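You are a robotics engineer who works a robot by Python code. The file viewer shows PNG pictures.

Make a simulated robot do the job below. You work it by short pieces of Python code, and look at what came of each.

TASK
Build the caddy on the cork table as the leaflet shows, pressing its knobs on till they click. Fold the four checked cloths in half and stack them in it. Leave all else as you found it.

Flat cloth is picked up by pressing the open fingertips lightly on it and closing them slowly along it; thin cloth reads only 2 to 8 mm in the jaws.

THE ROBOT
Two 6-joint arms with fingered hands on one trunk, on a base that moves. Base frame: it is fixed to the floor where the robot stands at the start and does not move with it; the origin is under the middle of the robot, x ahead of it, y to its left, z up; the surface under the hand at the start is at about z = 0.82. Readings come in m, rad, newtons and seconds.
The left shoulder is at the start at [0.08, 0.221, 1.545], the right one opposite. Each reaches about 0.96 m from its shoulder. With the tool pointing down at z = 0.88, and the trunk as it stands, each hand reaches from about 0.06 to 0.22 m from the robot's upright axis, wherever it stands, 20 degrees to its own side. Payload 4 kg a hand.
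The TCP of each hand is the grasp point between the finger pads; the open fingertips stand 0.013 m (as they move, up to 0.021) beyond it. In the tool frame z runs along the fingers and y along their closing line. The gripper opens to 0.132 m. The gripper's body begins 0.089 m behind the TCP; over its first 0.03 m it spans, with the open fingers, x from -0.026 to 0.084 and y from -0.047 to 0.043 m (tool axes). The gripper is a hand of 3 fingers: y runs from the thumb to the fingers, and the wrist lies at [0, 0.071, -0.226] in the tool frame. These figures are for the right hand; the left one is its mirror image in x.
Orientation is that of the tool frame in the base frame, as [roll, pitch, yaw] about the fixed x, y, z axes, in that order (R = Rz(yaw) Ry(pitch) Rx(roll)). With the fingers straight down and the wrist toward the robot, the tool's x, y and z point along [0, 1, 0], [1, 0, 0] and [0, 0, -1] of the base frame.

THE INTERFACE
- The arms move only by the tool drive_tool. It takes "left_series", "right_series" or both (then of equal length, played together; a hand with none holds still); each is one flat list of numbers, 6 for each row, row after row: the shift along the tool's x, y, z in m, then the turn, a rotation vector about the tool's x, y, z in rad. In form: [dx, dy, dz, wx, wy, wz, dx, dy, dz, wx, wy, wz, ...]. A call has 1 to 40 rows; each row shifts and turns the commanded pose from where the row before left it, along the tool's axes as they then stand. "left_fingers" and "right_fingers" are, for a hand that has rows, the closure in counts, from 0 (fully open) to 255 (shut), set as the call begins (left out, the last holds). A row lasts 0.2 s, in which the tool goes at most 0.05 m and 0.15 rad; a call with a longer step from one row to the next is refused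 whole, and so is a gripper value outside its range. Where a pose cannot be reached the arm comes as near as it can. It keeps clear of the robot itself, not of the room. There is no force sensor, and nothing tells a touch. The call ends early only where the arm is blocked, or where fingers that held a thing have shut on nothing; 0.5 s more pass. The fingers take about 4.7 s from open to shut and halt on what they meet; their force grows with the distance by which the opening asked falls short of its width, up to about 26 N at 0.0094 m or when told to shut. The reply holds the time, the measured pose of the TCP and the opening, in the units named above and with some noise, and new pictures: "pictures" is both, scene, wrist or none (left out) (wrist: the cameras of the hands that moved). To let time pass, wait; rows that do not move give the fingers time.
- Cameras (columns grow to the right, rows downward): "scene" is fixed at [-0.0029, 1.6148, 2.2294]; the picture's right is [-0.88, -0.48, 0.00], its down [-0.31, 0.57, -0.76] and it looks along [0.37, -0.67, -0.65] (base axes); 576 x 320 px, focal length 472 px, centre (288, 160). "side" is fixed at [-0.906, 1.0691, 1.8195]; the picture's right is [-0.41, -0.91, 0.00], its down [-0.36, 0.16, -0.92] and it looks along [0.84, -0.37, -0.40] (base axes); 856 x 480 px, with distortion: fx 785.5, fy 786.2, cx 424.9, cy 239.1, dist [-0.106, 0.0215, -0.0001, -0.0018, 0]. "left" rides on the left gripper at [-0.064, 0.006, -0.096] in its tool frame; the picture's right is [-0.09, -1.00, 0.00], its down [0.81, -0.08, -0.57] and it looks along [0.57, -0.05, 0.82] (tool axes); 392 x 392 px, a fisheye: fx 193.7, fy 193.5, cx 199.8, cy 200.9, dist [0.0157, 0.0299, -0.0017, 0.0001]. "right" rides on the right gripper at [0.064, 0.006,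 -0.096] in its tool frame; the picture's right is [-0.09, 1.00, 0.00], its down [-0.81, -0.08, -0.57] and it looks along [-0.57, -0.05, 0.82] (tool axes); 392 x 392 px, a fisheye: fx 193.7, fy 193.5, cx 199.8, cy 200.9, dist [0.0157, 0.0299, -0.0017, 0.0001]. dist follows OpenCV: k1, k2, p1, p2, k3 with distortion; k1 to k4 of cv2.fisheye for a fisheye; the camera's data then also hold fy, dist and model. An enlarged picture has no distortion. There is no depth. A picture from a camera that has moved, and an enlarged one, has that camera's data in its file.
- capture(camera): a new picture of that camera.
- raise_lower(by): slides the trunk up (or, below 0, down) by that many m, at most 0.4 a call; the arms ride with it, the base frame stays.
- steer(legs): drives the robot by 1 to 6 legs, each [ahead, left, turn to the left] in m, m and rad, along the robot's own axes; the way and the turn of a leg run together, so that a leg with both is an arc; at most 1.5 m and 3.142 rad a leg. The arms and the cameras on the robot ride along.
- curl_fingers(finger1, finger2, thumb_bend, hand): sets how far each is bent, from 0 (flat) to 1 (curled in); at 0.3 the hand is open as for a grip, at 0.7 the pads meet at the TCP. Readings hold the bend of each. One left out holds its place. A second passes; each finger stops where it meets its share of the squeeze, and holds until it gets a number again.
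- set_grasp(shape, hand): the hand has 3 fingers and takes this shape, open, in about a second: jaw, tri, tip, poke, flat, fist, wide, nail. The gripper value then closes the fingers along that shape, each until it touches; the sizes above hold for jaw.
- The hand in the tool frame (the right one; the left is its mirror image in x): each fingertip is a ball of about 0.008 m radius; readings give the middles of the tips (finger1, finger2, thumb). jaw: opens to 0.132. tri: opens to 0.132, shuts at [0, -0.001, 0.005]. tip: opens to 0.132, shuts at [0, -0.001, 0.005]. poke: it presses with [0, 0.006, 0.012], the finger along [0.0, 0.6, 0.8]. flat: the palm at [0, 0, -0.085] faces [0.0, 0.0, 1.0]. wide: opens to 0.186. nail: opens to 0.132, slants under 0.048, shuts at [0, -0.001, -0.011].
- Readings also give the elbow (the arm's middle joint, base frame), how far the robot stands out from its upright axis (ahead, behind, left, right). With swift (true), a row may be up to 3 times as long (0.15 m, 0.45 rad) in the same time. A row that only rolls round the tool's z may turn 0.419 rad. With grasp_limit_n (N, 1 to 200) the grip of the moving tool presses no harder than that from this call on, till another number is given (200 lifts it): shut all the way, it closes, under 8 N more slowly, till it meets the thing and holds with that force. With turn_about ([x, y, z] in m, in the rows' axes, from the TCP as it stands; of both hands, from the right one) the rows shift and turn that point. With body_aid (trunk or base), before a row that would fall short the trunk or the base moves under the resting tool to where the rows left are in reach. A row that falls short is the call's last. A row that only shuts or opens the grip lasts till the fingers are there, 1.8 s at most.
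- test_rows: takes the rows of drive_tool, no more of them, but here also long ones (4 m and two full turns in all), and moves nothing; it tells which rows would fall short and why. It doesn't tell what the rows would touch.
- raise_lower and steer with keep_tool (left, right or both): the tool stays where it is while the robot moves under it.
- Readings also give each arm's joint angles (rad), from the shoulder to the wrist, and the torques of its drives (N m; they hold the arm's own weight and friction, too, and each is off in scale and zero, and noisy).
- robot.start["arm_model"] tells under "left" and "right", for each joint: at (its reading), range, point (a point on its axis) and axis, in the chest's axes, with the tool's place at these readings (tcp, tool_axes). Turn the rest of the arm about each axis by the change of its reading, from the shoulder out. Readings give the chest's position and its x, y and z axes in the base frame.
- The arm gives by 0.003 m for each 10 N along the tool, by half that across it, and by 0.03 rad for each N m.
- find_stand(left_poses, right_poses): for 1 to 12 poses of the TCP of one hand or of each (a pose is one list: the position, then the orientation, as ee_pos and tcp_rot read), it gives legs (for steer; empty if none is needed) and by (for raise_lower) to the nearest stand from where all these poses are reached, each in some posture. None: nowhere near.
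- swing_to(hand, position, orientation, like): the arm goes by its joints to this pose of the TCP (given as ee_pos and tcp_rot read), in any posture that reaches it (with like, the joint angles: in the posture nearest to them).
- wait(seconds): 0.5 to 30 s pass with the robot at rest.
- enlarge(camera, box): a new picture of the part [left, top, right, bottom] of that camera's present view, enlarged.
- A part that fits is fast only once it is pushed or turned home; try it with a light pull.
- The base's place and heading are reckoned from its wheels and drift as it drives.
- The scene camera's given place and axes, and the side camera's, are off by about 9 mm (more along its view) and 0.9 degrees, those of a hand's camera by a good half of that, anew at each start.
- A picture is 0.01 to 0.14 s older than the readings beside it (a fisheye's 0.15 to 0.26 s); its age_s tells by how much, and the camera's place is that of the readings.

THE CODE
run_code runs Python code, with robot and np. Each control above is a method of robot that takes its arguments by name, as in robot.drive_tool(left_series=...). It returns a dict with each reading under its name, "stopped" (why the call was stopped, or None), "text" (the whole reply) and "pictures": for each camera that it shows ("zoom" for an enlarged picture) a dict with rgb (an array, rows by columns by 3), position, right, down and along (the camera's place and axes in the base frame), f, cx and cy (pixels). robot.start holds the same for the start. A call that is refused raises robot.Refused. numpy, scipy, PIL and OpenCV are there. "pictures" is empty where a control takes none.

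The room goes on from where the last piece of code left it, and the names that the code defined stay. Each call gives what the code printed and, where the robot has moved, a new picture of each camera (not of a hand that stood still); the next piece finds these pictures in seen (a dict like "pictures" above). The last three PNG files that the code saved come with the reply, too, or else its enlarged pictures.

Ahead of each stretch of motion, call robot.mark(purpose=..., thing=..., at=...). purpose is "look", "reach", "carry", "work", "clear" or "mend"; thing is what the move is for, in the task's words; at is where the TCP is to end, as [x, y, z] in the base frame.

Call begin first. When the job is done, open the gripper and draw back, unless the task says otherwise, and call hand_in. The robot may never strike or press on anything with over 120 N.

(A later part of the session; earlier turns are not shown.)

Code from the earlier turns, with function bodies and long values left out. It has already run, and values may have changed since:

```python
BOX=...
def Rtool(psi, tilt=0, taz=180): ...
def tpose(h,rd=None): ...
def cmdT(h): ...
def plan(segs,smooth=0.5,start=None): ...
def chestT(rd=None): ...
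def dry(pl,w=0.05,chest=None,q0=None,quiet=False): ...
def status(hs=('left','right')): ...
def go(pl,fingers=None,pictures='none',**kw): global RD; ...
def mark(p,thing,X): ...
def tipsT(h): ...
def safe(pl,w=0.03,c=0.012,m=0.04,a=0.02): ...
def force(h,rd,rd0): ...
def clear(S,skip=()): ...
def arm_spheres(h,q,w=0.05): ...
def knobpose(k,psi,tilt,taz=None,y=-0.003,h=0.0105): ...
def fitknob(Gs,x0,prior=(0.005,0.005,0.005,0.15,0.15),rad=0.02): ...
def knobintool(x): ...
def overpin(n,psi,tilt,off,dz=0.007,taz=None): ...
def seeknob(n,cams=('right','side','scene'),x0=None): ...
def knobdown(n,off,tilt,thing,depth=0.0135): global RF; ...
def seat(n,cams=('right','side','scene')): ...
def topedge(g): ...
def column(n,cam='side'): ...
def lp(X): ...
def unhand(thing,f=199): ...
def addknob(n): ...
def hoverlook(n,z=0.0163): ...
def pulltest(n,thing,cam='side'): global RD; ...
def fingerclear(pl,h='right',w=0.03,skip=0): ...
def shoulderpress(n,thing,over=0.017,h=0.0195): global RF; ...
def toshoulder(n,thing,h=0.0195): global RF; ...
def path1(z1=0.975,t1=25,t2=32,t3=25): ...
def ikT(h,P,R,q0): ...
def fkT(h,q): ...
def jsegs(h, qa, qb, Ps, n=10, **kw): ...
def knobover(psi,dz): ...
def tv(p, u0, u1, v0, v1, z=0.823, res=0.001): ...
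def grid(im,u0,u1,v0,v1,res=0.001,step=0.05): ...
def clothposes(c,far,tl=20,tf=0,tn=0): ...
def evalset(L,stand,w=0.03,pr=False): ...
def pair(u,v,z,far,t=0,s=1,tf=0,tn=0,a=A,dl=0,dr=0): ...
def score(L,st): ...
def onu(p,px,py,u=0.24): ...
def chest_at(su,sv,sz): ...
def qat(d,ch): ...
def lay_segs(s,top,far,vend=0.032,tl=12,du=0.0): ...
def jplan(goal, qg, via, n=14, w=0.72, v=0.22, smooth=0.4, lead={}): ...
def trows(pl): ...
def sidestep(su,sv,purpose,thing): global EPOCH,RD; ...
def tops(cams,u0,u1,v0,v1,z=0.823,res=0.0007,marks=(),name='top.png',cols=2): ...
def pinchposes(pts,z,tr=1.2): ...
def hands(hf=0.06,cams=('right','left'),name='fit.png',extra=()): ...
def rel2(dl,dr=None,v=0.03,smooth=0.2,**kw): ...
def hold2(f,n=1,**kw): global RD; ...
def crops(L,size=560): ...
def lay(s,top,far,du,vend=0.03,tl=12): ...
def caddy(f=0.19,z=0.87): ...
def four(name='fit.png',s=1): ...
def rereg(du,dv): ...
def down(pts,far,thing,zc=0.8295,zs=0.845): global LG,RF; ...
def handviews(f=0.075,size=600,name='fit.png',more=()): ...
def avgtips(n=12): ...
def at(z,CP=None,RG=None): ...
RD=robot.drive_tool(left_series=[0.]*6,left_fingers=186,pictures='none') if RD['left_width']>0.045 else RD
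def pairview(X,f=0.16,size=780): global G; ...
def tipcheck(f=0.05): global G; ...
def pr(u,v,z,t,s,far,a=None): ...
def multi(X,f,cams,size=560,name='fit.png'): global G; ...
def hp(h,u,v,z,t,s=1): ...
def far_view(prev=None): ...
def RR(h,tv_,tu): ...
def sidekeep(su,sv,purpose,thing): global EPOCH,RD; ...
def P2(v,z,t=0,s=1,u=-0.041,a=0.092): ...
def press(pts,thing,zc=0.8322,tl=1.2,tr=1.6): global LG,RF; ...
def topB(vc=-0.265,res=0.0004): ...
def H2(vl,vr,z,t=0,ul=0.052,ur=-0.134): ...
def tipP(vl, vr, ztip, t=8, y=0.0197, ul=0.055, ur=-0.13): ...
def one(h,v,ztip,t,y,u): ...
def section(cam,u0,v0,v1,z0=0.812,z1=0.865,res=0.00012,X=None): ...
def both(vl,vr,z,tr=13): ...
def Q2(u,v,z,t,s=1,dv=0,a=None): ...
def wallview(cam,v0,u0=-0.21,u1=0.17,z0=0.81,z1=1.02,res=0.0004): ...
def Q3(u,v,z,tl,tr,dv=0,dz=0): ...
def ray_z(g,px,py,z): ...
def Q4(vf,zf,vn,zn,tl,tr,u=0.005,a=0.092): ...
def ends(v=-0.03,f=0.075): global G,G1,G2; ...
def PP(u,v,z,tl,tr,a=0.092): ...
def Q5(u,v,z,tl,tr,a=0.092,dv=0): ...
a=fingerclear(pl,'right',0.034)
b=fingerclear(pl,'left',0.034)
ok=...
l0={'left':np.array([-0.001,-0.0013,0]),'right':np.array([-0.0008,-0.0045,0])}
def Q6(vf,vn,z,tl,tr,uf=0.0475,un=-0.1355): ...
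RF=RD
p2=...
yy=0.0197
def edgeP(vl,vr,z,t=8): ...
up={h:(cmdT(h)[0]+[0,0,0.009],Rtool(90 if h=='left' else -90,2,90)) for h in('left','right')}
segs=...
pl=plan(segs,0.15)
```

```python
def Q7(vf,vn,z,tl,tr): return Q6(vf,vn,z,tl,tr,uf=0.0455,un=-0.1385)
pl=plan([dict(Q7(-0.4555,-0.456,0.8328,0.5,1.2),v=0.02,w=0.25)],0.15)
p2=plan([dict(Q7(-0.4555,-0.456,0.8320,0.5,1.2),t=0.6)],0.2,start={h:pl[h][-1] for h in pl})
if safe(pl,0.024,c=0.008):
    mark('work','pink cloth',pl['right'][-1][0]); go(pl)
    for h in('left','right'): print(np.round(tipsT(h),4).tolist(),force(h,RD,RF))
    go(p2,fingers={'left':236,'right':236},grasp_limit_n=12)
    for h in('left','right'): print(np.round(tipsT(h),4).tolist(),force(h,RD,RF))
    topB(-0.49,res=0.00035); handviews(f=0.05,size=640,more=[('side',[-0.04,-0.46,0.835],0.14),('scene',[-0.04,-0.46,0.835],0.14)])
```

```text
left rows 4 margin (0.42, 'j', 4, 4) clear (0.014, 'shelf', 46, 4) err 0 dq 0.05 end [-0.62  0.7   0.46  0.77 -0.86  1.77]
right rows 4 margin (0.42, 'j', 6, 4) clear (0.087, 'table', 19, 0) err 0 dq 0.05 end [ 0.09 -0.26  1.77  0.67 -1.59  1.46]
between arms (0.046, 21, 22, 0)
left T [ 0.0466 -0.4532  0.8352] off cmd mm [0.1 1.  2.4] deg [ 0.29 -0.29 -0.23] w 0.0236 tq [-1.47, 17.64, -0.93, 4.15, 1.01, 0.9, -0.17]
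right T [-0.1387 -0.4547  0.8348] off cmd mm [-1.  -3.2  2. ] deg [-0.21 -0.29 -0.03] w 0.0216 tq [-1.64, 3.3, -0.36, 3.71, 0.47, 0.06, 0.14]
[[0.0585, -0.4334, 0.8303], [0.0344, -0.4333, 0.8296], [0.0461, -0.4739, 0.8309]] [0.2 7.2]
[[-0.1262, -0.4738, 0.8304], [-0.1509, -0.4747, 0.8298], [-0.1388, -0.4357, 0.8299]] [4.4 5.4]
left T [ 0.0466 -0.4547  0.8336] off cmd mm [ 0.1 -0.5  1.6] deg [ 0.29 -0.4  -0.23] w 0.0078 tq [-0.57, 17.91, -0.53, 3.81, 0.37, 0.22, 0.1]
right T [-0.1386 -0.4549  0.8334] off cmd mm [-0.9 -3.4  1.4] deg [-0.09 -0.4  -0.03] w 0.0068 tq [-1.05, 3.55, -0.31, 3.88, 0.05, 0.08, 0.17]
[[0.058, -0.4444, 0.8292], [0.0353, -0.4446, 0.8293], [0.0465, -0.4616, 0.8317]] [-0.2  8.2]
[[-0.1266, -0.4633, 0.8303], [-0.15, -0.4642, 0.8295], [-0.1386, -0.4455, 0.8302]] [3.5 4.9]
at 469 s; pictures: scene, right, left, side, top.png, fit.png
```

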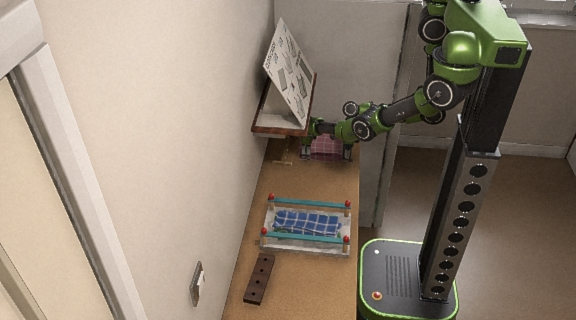

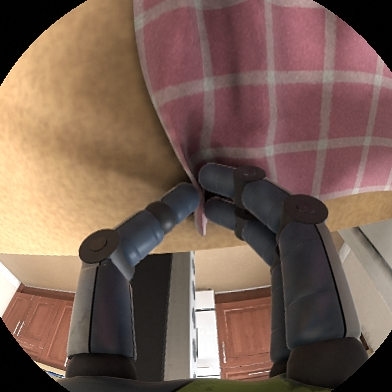

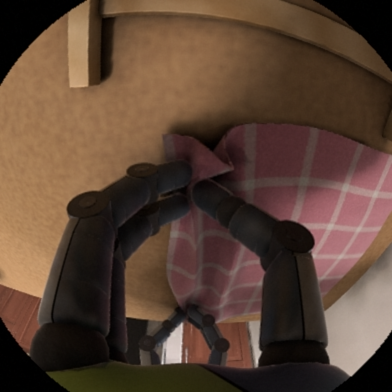

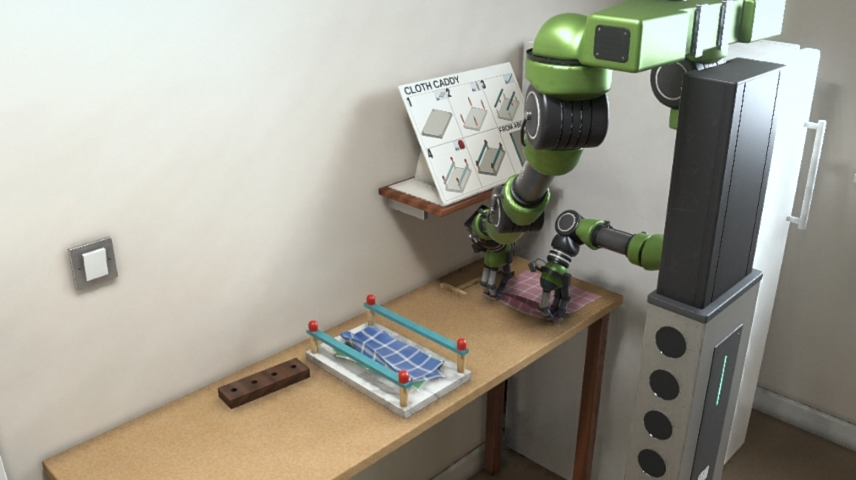

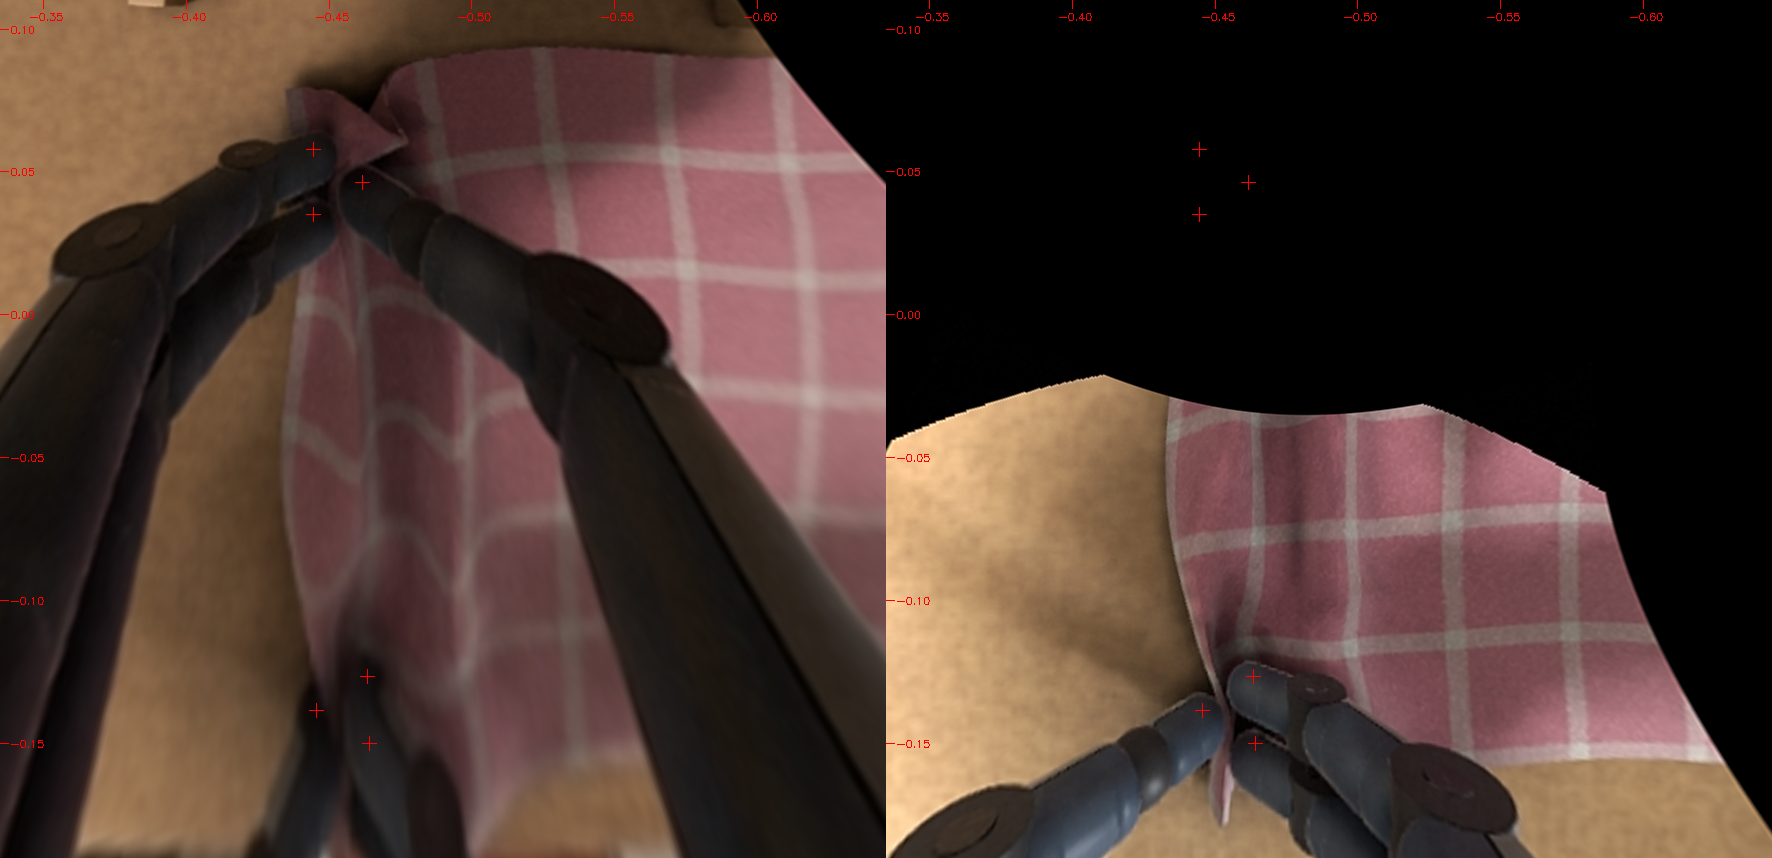

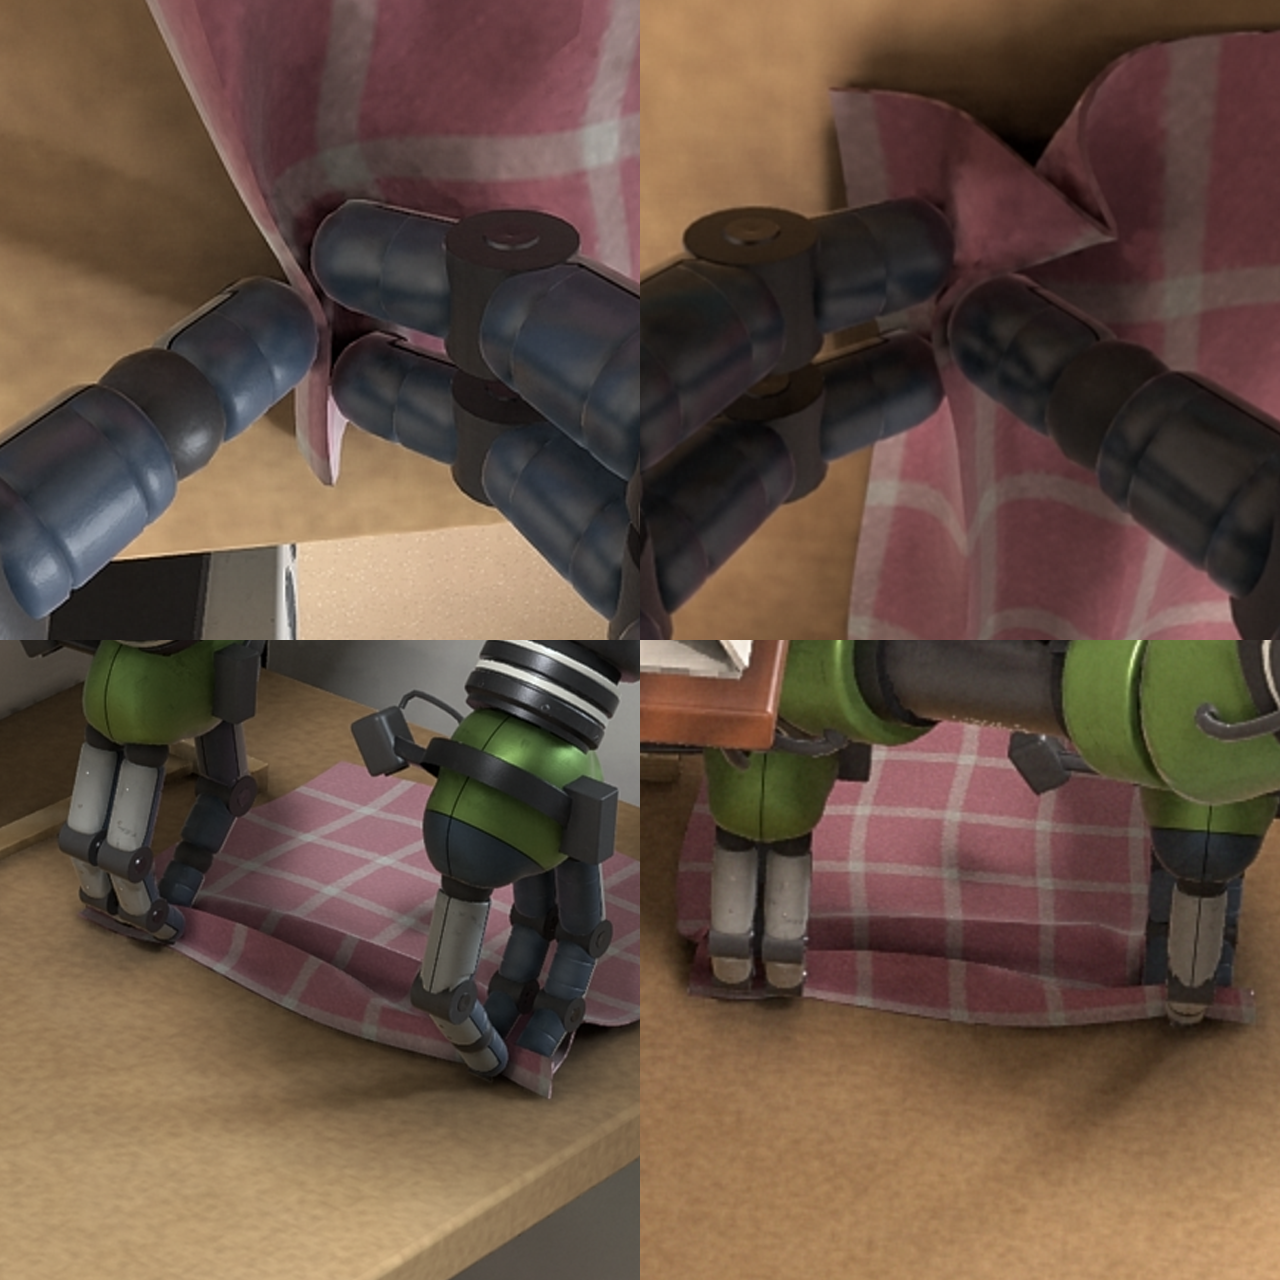

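```python
status()
```

```text
left T [ 0.0466 -0.4547  0.8336] off cmd mm [ 0.1 -0.5  1.6] deg [ 0.29 -0.4  -0.23] w 0.0078 tq [-0.57, 17.91, -0.53, 3.81, 0.37, 0.22, 0.1]
right T [-0.1386 -0.4549  0.8334] off cmd mm [-0.9 -3.4  1.4] deg [-0.09 -0.4  -0.03] w 0.0068 tq [-1.05, 3.55, -0.31, 3.88, 0.05, 0.08, 0.17]
at 469 s; pictures: none, as the robot has not moved
```

```python
print(BOX)
print(l0, chestT())
tops(['side','scene'],-0.25,0.25,-0.72,0.2,z=0.823,res=0.0009,cols=1,name='top.png')
handviews(0.06)
```

```text
{'wall': ([0.24, -2, 0], [1, 2, 3]), 'shelf': ([0.018, -0.675, 1.134], [0.24, -0.203, 1.156]), 'leaf': ([0.035, -0.66, 1.15], [0.24, -0.225, 1.43]), 'br1': ([0.105, -0.262, 1.092], [0.24, -0.216, 1.14]), 'br2': ([0.105, -0.66, 1.092], [0.24, -0.61, 1.14]), 'table': ([-0.2, -0.71, 0.78], [0.24, 0.71, 0.8215]), 'fridge': ([-0.43, -1.4, 0], [0.24, -0.742, 1.46]), 'postH1': ([np.float64(0.1377537421173558), np.float64(-0.10229946726007227), 0.84], [np.float64(0.16175374211735583), np.float64(-0.07829946726007228), 0.928]), 'postH2': ([np.float64(0.1379413336002824), np.float64(0.07749422254780977), 0.84], [np.float64(0.16194133360028243), np.float64(0.10149422254780976), 0.928]), 'postH3': ([np.float64(-0.16169081574594435), np.float64(0.07775008226264013), 0.84], [np.float64(-0.13769081574594433), np.float64(0.10175008226264012), 0.928]), 'postH4': ([np.float64(-0.1623), np.float64(-0.10099999999999999), 0.84], [np.float64(-0.13829999999999998), np.float64(-0.077), 0.928]), 'railL': ([-0.166, 0.079, 0.893], [0.166, 0.101, 0.904]), 'railR': ([-0.166, -0.101, 0.893], [0.166, -0.079, 0.904]), 'switch': ([0.22, 0.47, 1.13], [0.24, 0.59, 1.25]), 'holder': ([0.105, 0.12, 0.82], [0.175, 0.36, 0.846]), 'stand': ([0.085, -0.62, 0.82], [0.21, -0.37, 0.86])}
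{'left': array([-0.001 , -0.0013,  0.    ]), 'right': array([-0.0008, -0.0045,  0.    ])} (array([-0.491 , -0.2685,  1.4903]), array([[ 1.    ,  0.0047,  0.0011],
       [-0.0047,  1.    , -0.0005],
       [-0.0011,  0.0005,  1.    ]]))
at 469 s; pictures: top.png, fit.png
```

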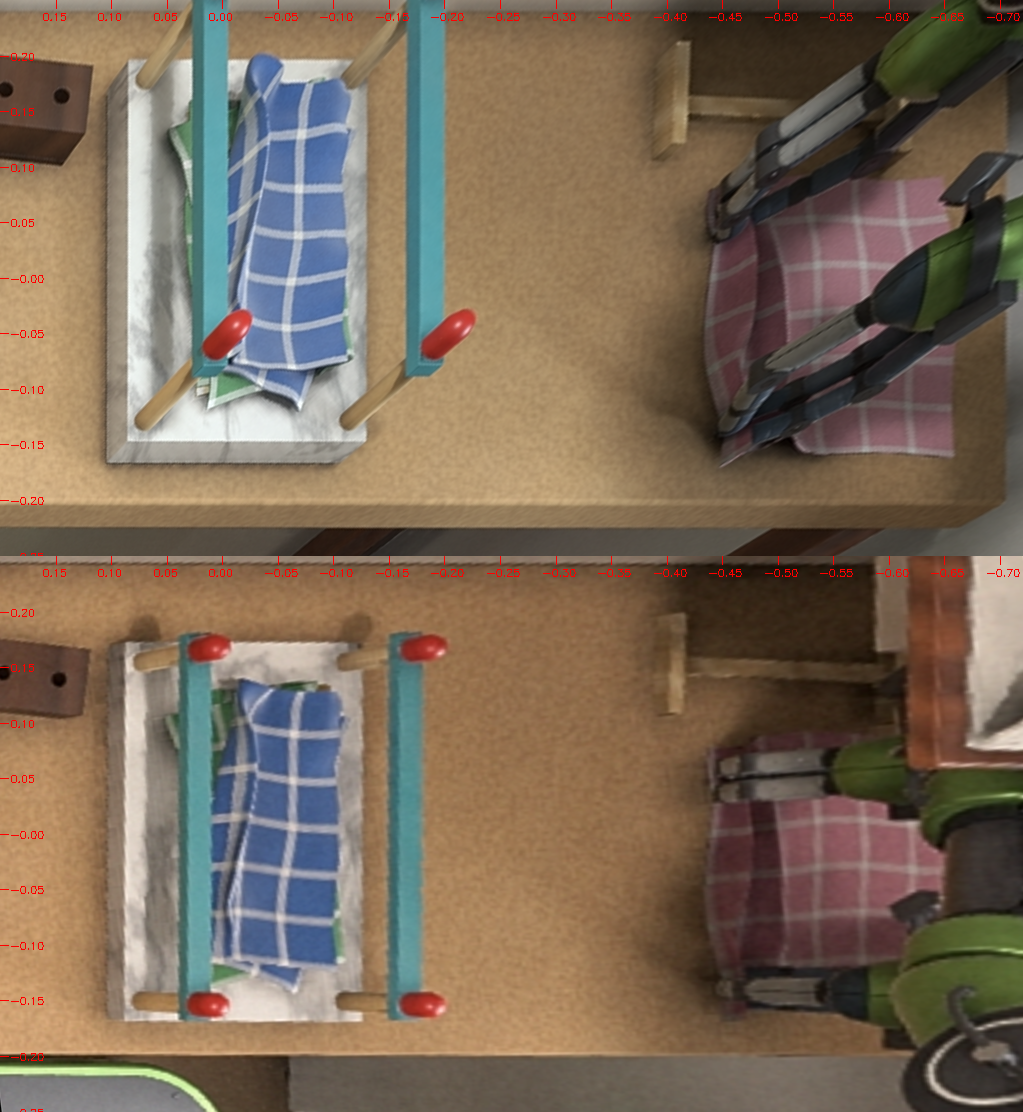

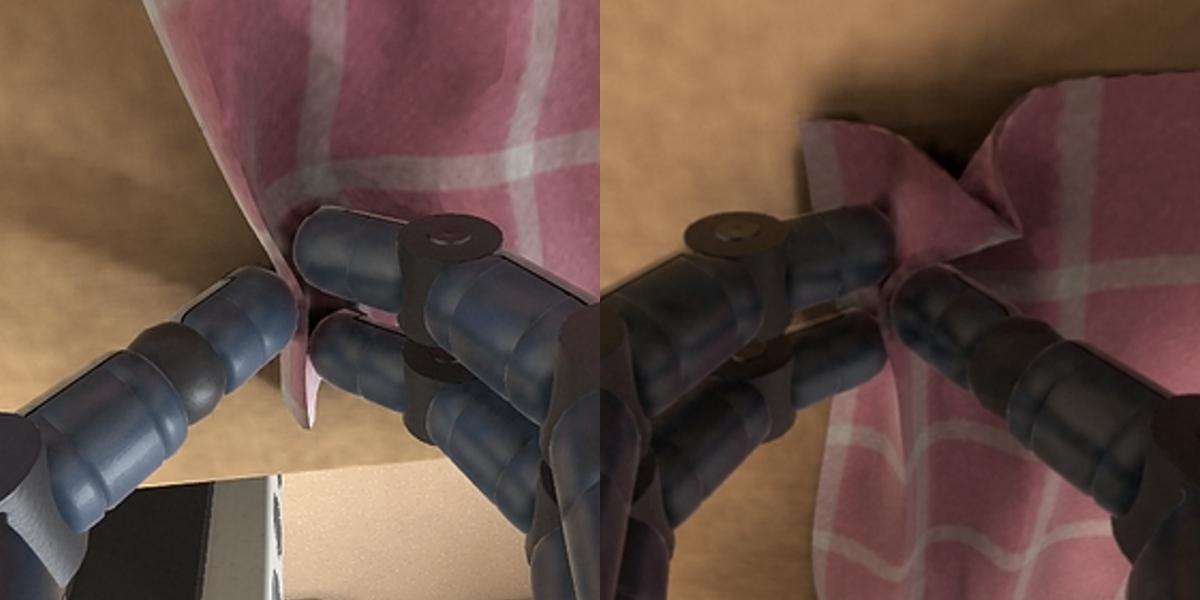

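```python
print(cmdT('left')[0],cmdT('right')[0])
pl=plan([dict(**Q6(-0.440,-0.440,0.846,5,5,uf=0.042,un=-0.142),v=0.05)],smooth=0.3)
if safe(pl,0.01):
    mark('reach','pink checked cloth',tpose('right')[0])
    hold2(255,1,grasp_limit_n=12)
    mark('carry','pink checked cloth',[-0.142,-0.44,0.846])
    go(pl)
    handviews(0.09,more=[('side',[-0.05,-0.52,0.83],0.18),('scene',[-0.05,-0.52,0.83],0.18)])
```

```text
[ 0.0465 -0.4542  0.832 ] [-0.1377 -0.4515  0.832 ]
left rows 4 margin (0.43, 'j', 4, 0) clear (0.015, 'shelf', 46, 0) err 0 dq 0.12 end [-0.57  0.54  0.77  0.8  -0.98  1.8 ]
right rows 4 margin (0.42, 'j', 6, 0) clear (0.088, 'table', 18, 0) err 0 dq 0.04 end [-0.02 -0.28  1.83  0.61 -1.55  1.58]
between arms (0.047, 21, 22, 0)
left T [ 0.0464 -0.4546  0.8331] off cmd mm [-0.1 -0.4  1.1] deg [ 0.29 -0.23 -0.23] w 0.0064 tq [-0.4, 18.49, -0.68, 4.79, 0.59, 0.18, 0.04]
right T [-0.1385 -0.4555  0.8331] off cmd mm [-0.8 -4.   1.1] deg [-0.09 -0.29 -0.03] w 0.0058 tq [-1.54, 3.72, -0.31, 3.83, 0.39, 0.06, 0.14]
[[-0.0122, 0.0083, 0.0032], [0.0117, 0.0088, 0.003], [0.0002, -0.0053, 0.001]] [[0.0119, 0.0083, 0.0034], [-0.0122, 0.0079, 0.0043], [0.0003, -0.008, 0.0022]] 470.3
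left T [ 0.0425 -0.439   0.8448] off cmd mm [-0.5 -0.3 -1.2] deg [ 0.21 -0.4  -0.23] w 0.0036 tq [0.94, 18.46, -1.32, 5.88, 0.44, 0.25, 0.01]
right T [-0.1417 -0.4393  0.8457] off cmd mm [-0.5 -3.8 -0.3] deg [ 0.1  -0.17 -0.03] w 0.005 tq [-1.29, 3.26, -0.38, 5.35, 0.34, 0.05, 0.2]
at 472 s; pictures: scene, right, left, side, fit.png
```

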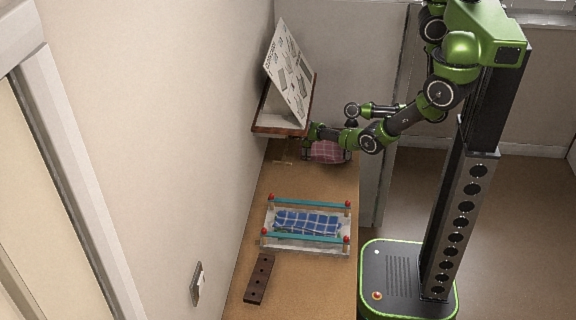

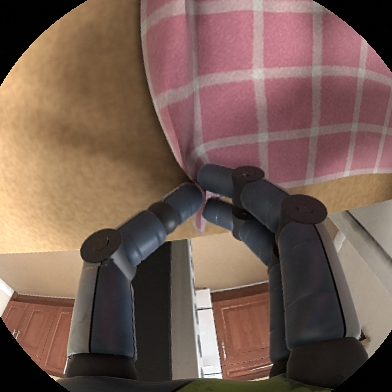

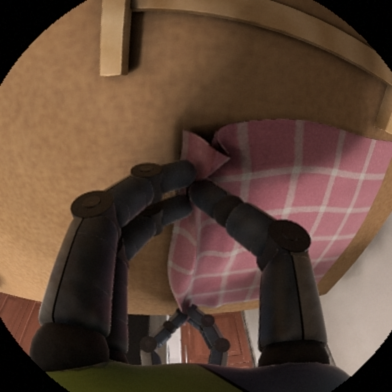

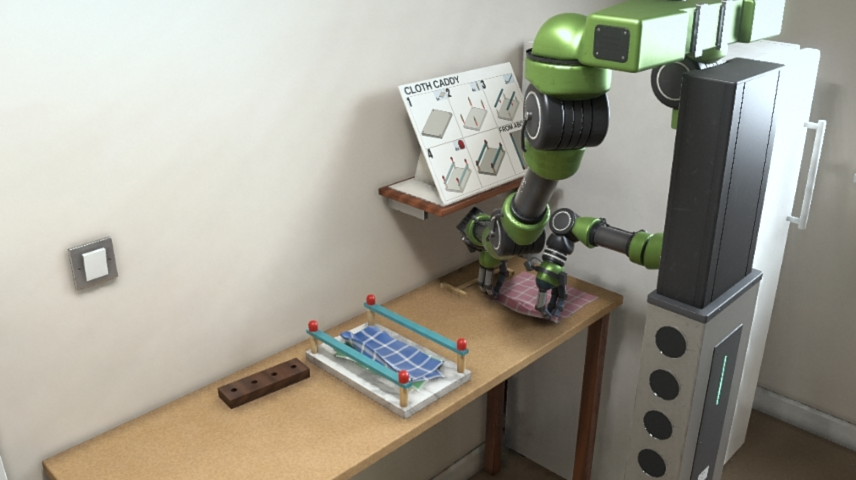

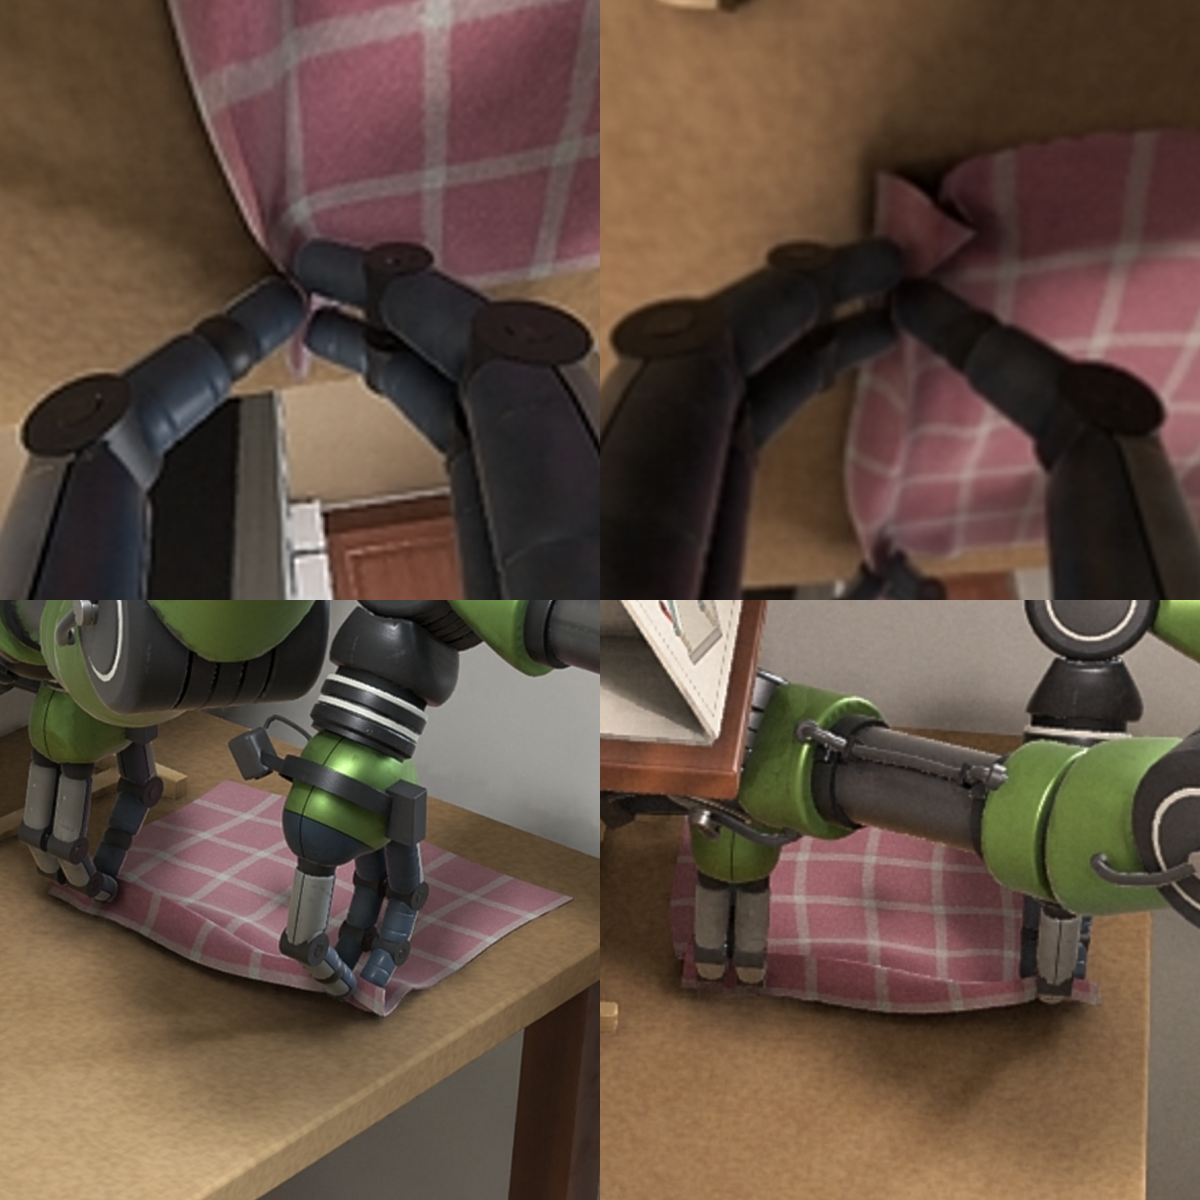

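```python
c,C=chestT()
for dv in np.arange(0,0.27,0.03):
    out=[]
    for h in('left','right'):
        s=arm_spheres(h,np.array(RD[h+'_joint angles']),0.006); s[:,:3]=s[:,:3]@C.T+c+[0,dv,0]
        out.append(clear(s))
    print(round(dv,2),out)
# poses for the rest
def seq(tl,tr):
    return [('low',PP(-0.05,-0.20,0.846,5,5)),('l1',PP(-0.04,-0.17,0.90,6,2)),('l2',PP(-0.02,-0.13,1.0,tl,tr*0.5)),('l3',PP(0,-0.09,1.135,tl,tr)),('x',PP(0,0.055,1.135,tl,tr)),('t',PP(0,0.055,1.07,tl,tr)),('b',PP(0,-0.06,0.98,tl,tr)),('e',PP(0,0.03,0.895,tl,tr*0.5))]
for sv in(-0.06,-0.03,0.0):
  for sz in(1.56,1.60,1.63):
    print(sv,sz,evalset(seq(8,-10)[1:],(-0.49,sv,0,sz),0.006))
```

```text
0.0 [(0.019, 'shelf', 41), (0.101, 'table', 19)]
0.03 [(0.019, 'shelf', 41), (0.101, 'table', 19)]
0.06 [(0.019, 'shelf', 41), (0.101, 'table', 19)]
0.09 [(0.019, 'shelf', 41), (0.101, 'table', 19)]
0.12 [(0.019, 'shelf', 41), (0.101, 'table', 19)]
0.15 [(0.019, 'shelf', 41), (0.101, 'table', 19)]
0.18 [(0.026, 'shelf', 44), (0.101, 'postH4', 19)]
0.21 [(0.036, 'shelf', 44), (0.071, 'postH4', 19)]
0.24 [(0.056, 'railR', 18), (0.043, 'postH4', 19)]
0.27 [(0.034, 'railR', 18), (0.016, 'postH4', 19)]
-0.06 1.56 (0.14, (0.04, 'shelf', 19), 0.021, 0.0)
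-0.06 1.6 (0.21, (0.04, 'shelf', 19), 0.025, 0.0)
-0.06 1.63 (-2.21, (0.04, 'shelf', 19), 0.032, 0.013)
-0.03 1.56 (0.18, (0.04, 'shelf', 19), 0.031, 0.0)
-0.03 1.6 (-0.0, (0.04, 'shelf', 19), 0.036, 0.002)
-0.03 1.63 (-2.38, (0.04, 'shelf', 19), 0.042, 0.029)
0.0 1.56 (0.11, (0.04, 'shelf', 19), 0.042, 0.0)
0.0 1.6 (-0.06, (0.04, 'shelf', 19), 0.045, 0.019)
0.0 1.63 (-0.21, (0.04, 'shelf', 19), 0.046, 0.042)
at 472 s; pictures: none, as the robot has not moved
```

```python
for sv,sz in((-0.04,1.49),(-0.04,1.54),(-0.04,1.57),(-0.04,1.59)):
    print('--',sv,sz)
    for nm,d in seq(8,-10):
        print(nm,evalset([(nm,d)],(-0.49,sv,0,sz),0.006))
```

```text
-- -0.04 1.49
low (0.47, (0.042, 'postH4', 19), 0.047, 0.0)
l1 (0.39, (0.06, 'br1', 20), 0.049, 0.0)
l2 (0.24, (0.04, 'shelf', 19), 0.055, 0.0)
l3 (0.06, (0.059, 'wall', 22), 0.059, 0.0)
x (0.06, (0.059, 'wall', 22), 0.009, 0.0)
t (0.16, (0.059, 'wall', 22), 0.028, 0.0)
b (0.43, (0.059, 'wall', 22), 0.059, 0.0)
e (0.52, (0.052, 'postH2', 22), 0.055, 0.0)
-- -0.04 1.54
low (0.24, (0.042, 'postH4', 19), 0.047, 0.0)
l1 (0.5, (0.06, 'br1', 20), 0.049, 0.0)
l2 (0.34, (0.04, 'shelf', 19), 0.055, 0.0)
l3 (0.15, (0.059, 'wall', 22), 0.059, 0.0)
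x (0.14, (0.059, 'wall', 22), 0.023, 0.0)
t (0.24, (0.059, 'wall', 22), 0.033, 0.0)
b (0.53, (0.059, 'wall', 22), 0.059, 0.0)
e (0.63, (0.052, 'postH2', 22), 0.055, 0.0)
-- -0.04 1.57
low (-0.08, (0.042, 'postH4', 19), 0.042, 0.027)
l1 (0.57, (0.06, 'br1', 20), 0.049, 0.0)
l2 (0.41, (0.04, 'shelf', 19), 0.055, 0.0)
l3 (0.22, (0.059, 'wall', 22), 0.059, 0.0)
x (0.19, (0.059, 'wall', 22), 0.029, 0.0)
t (0.3, (0.059, 'wall', 22), 0.04, 0.0)
b (0.58, (0.059, 'wall', 22), 0.059, 0.0)
e (0.71, (0.052, 'postH2', 22), 0.055, 0.0)
-- -0.04 1.59
low (-0.13, (0.042, 'postH4', 19), 0.043, 0.043)
l1 (0.48, (0.06, 'br1', 20), 0.049, 0.0)
l2 (0.45, (0.04, 'shelf', 19), 0.055, 0.0)
l3 (0.26, (0.059, 'wall', 22), 0.059, 0.0)
x (0.22, (0.059, 'wall', 22), 0.031, 0.0)
t (0.33, (0.059, 'wall', 22), 0.045, 0.0)
b (0.62, (0.059, 'wall', 22), 0.059, 0.0)
e (0.64, (0.052, 'postH2', 22), 0.055, 0.0)
at 472 s; pictures: none, as the robot has not moved
```

```python
sidestep(-0.49,-0.042,'carry','pink checked cloth')
corn=[(su*0.167,sv*0.105,0.8436) for su in(-1,1) for sv in(-1,1)]
tops(['side','scene'],-0.22,0.22,-0.5,0.16,z=0.8436,res=0.0006,marks=[c_[:2] for c_ in corn],cols=1,name='top.png')
```

```text
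None 474.2
[-0.4908 -0.0434  1.4902] -0.12
left T [ 0.0422 -0.2113  0.8449] off cmd mm [-0.4 -0.2 -1.1] deg [ 0.18 -0.39 -0.26] w 0.002 tq [0.29, 18.34, -0.78, 6.57, 0.26, 0.22, 0.08]
right T [-0.1422 -0.2119  0.8458] off cmd mm [-0.6 -3.6 -0.1] deg [ 0.18 -0.16 -0.07] w 0.005 tq [-0.95, 3.52, -0.32, 5.15, 0.35, -0.01, 0.18]
at 474 s; pictures: scene, right, left, side, top.png
```

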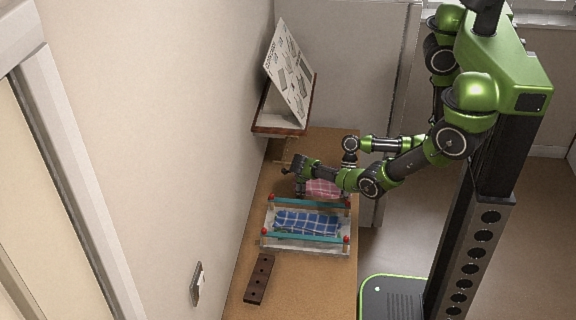

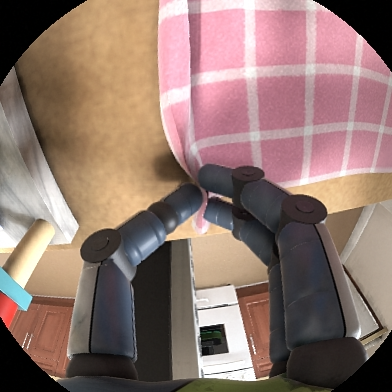

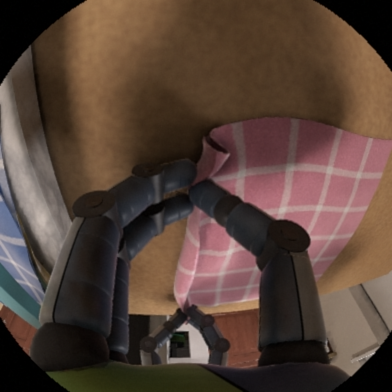

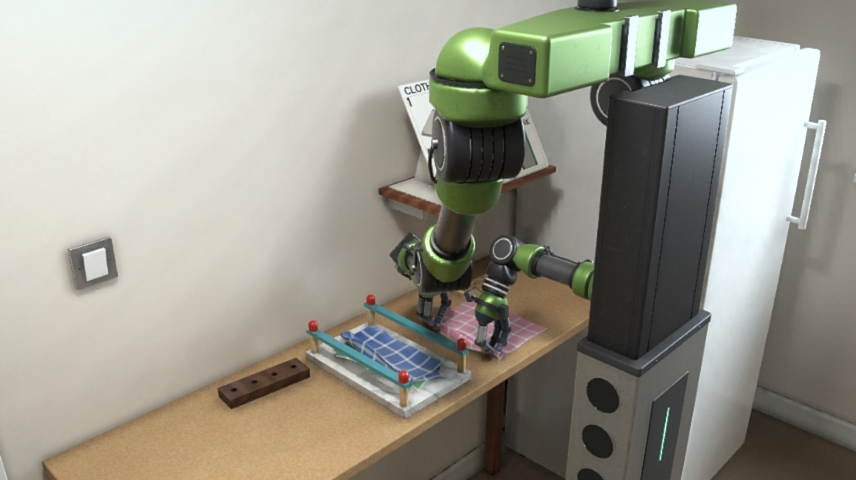

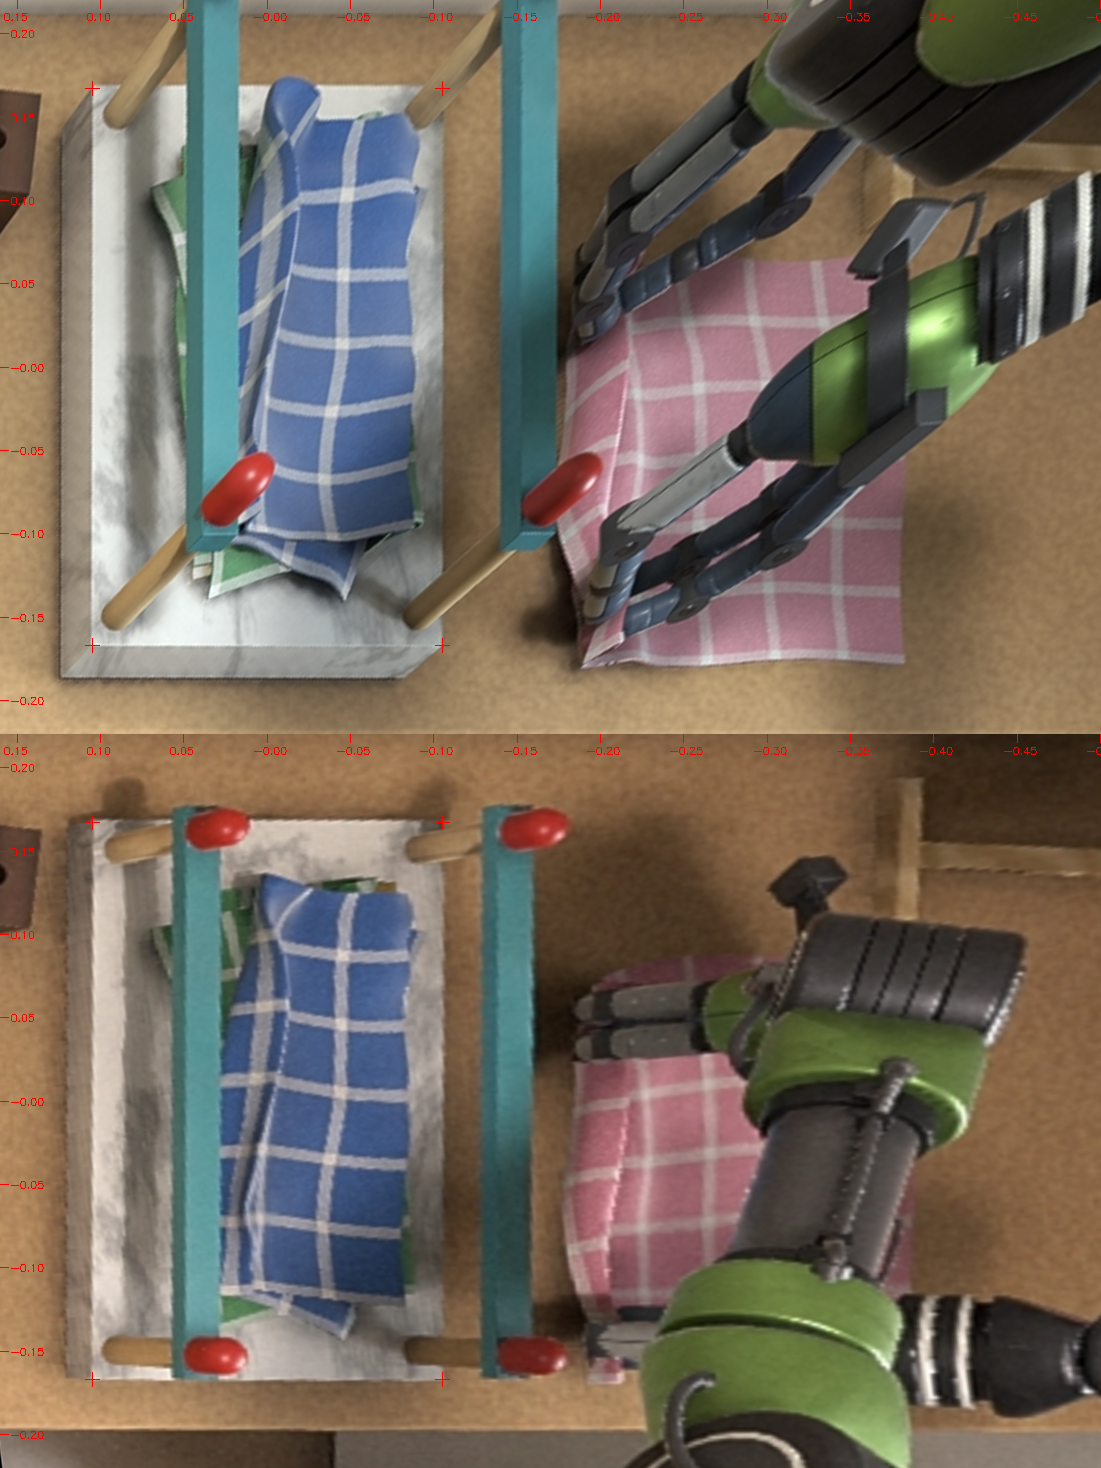

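```python
tops(['left','right'],-0.21,0.21,-0.25,0.0,z=0.8436,res=0.0004,marks=[c_[:2] for c_ in corn],cols=2,name='top.png')
handviews(0.05)
print(RD['left_fingertips'],RD['right_fingertips'])
```

```text
[[-0.012, 0.008, 0.0045], [0.012, 0.0076, 0.0036], [0.0002, -0.0053, 0.001]] [[0.0119, 0.0083, 0.0034], [-0.0119, 0.0072, 0.0044], [0.0, -0.0062, 0.0021]]
at 474 s; pictures: top.png, fit.png
```

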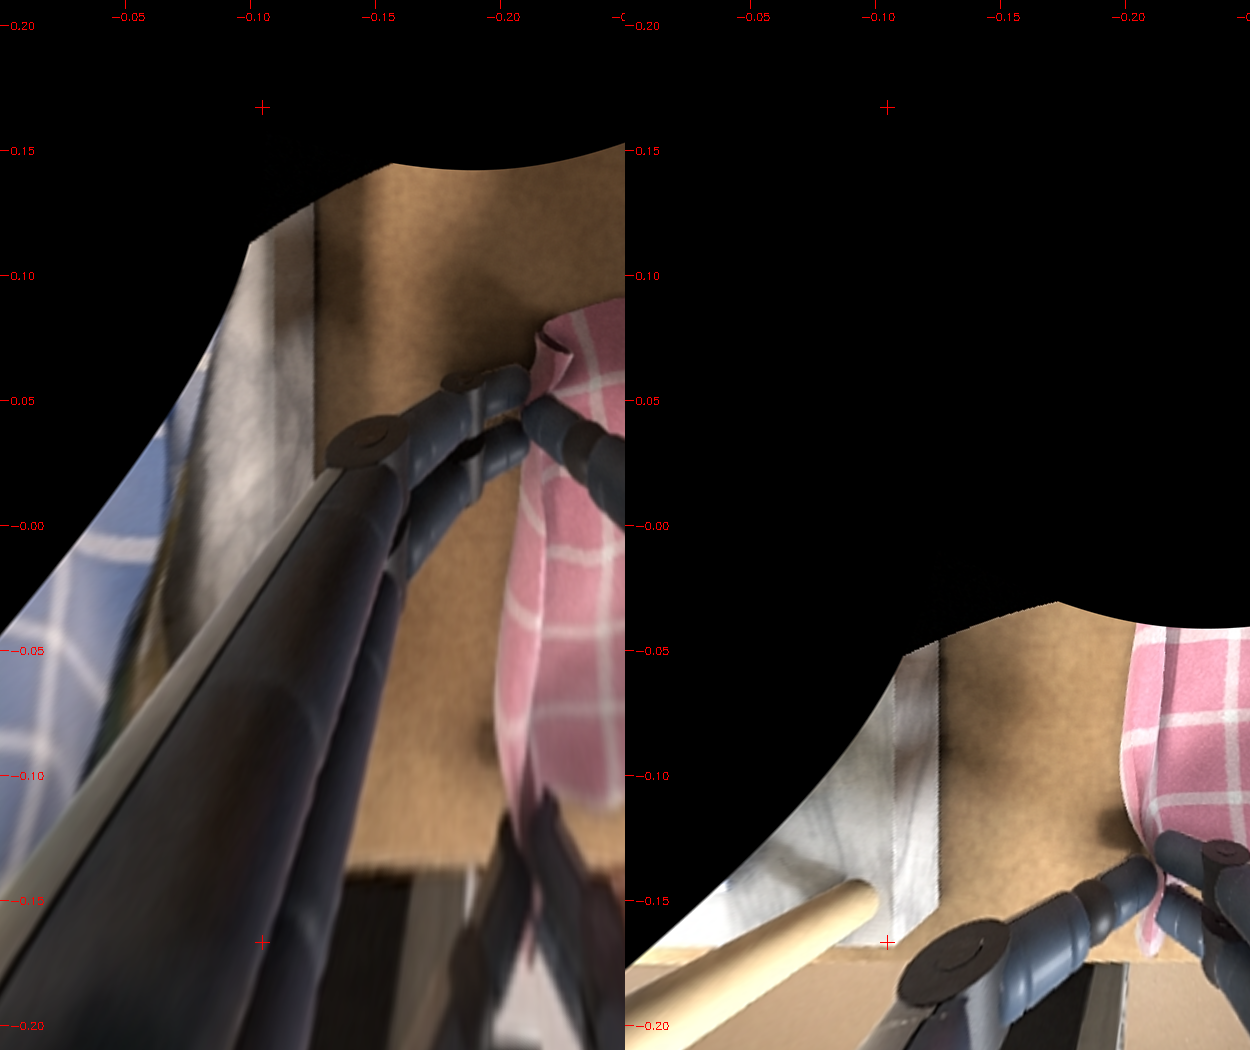

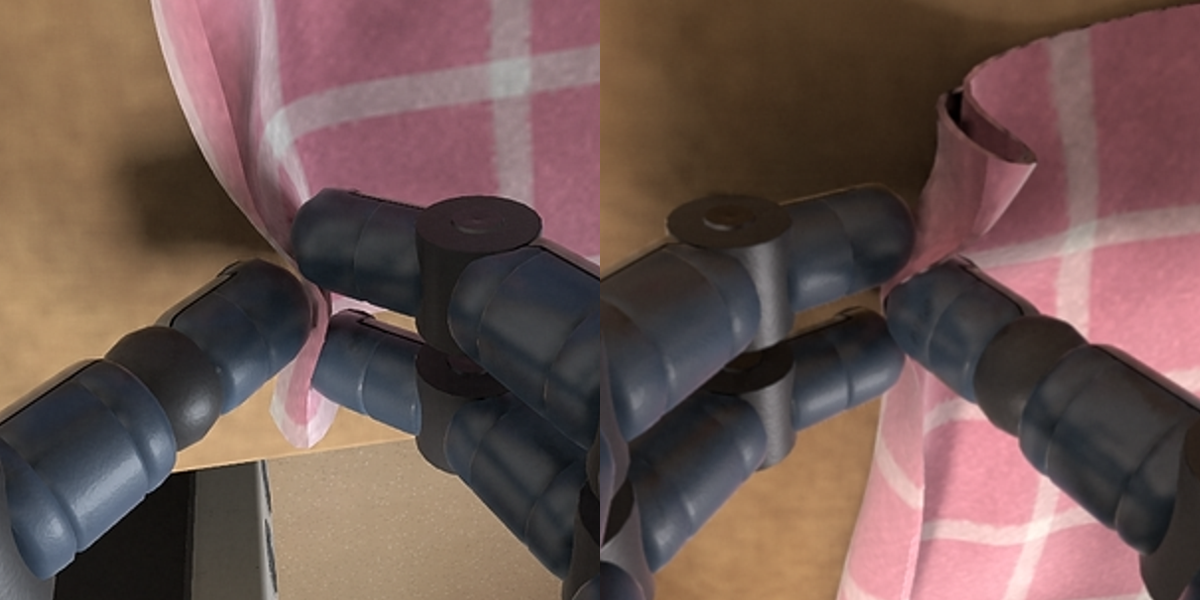

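```python
rereg(-0.0015,-0.0035)
status()
pl=plan([dict(**Q5(-0.04,-0.178,0.905,6,2),v=0.09),dict(**Q5(-0.015,-0.135,1.0,8,-5),v=0.10)],smooth=0.5)
ok=safe(pl,0.006); fingerclear(pl,'right',0.006); fingerclear(pl,'left',0.006)
Qe,_,_=dry(pl,0.006,quiet=True)
c,C=chestT()
for dz in(0,0.03,0.06,0.09,0.12):
    out=[]
    for h in('left','right'):
        s=arm_spheres(h,Qe[h],0.006); s[:,:3]=s[:,:3]@C.T+c+[0,0,dz]; out.append(clear(s))
    print(dz,out)
if ok:
    mark('carry','pink checked cloth',[-0.107,-0.135,1.0])
    go(pl)
    handviews(0.09,more=[('side',[-0.02,-0.18,0.92],0.18),('scene',[-0.02,-0.18,0.92],0.18)])
```

```text
left T [ 0.0437 -0.2078  0.8449] off cmd mm [-0.4 -0.2 -1.1] deg [ 0.18 -0.39 -0.26] w 0.002 tq [0.29, 18.34, -0.78, 6.57, 0.26, 0.22, 0.08]
right T [-0.1407 -0.2084  0.8458] off cmd mm [-0.6 -3.6 -0.1] deg [ 0.18 -0.16 -0.07] w 0.005 tq [-0.95, 3.52, -0.32, 5.15, 0.35, -0.01, 0.18]
left rows 12 margin (0.56, 'j', 6, 12) clear (0.037, 'shelf', 19, 10) err 0 dq 0.08 end [-0.4   0.44  1.37  0.76 -1.45  2.03]
right rows 12 margin (0.23, 'j', 6, 12) clear (0.046, 'postH4', 19, 0) err 0 dq 0.04 end [-0.14 -0.14  2.14  0.8  -1.78  1.96]
between arms (0.047, 21, 22, 0)
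fingers to caddy (0.017, 'postH4', 4)
fingers to caddy (0.03, 'railR', 4)
0 [(0.037, 'shelf', 19), (0.066, 'shelf', 22)]
0.03 [(0.033, 'shelf', 19), (0.06, 'shelf', 22)]
0.06 [(0.021, 'shelf', 15), (0.06, 'shelf', 22)]
0.09 [(0.013, 'shelf', 15), (0.067, 'shelf', 22)]
0.12 [(0.018, 'shelf', 15), (0.083, 'shelf', 22)]
left T [ 0.0765 -0.1338  0.9993] off cmd mm [-1.5 -0.1 -0.7] deg [ 0.4  -0.52 -0.11] w 0.002 tq [1.19, 18.39, -0.44, 6.44, 0.5, 0.45, -0.01]
right T [-0.107  -0.1334  1.0001] off cmd mm [-0.8 -2.9  0.1] deg [-0.1  -0.11 -0.03] w 0.0048 tq [-1.15, 6.68, -0.32, 4.95, 0.54, 0.27, 0.17]
at 477 s; pictures: scene, right, left, side, fit.png
```

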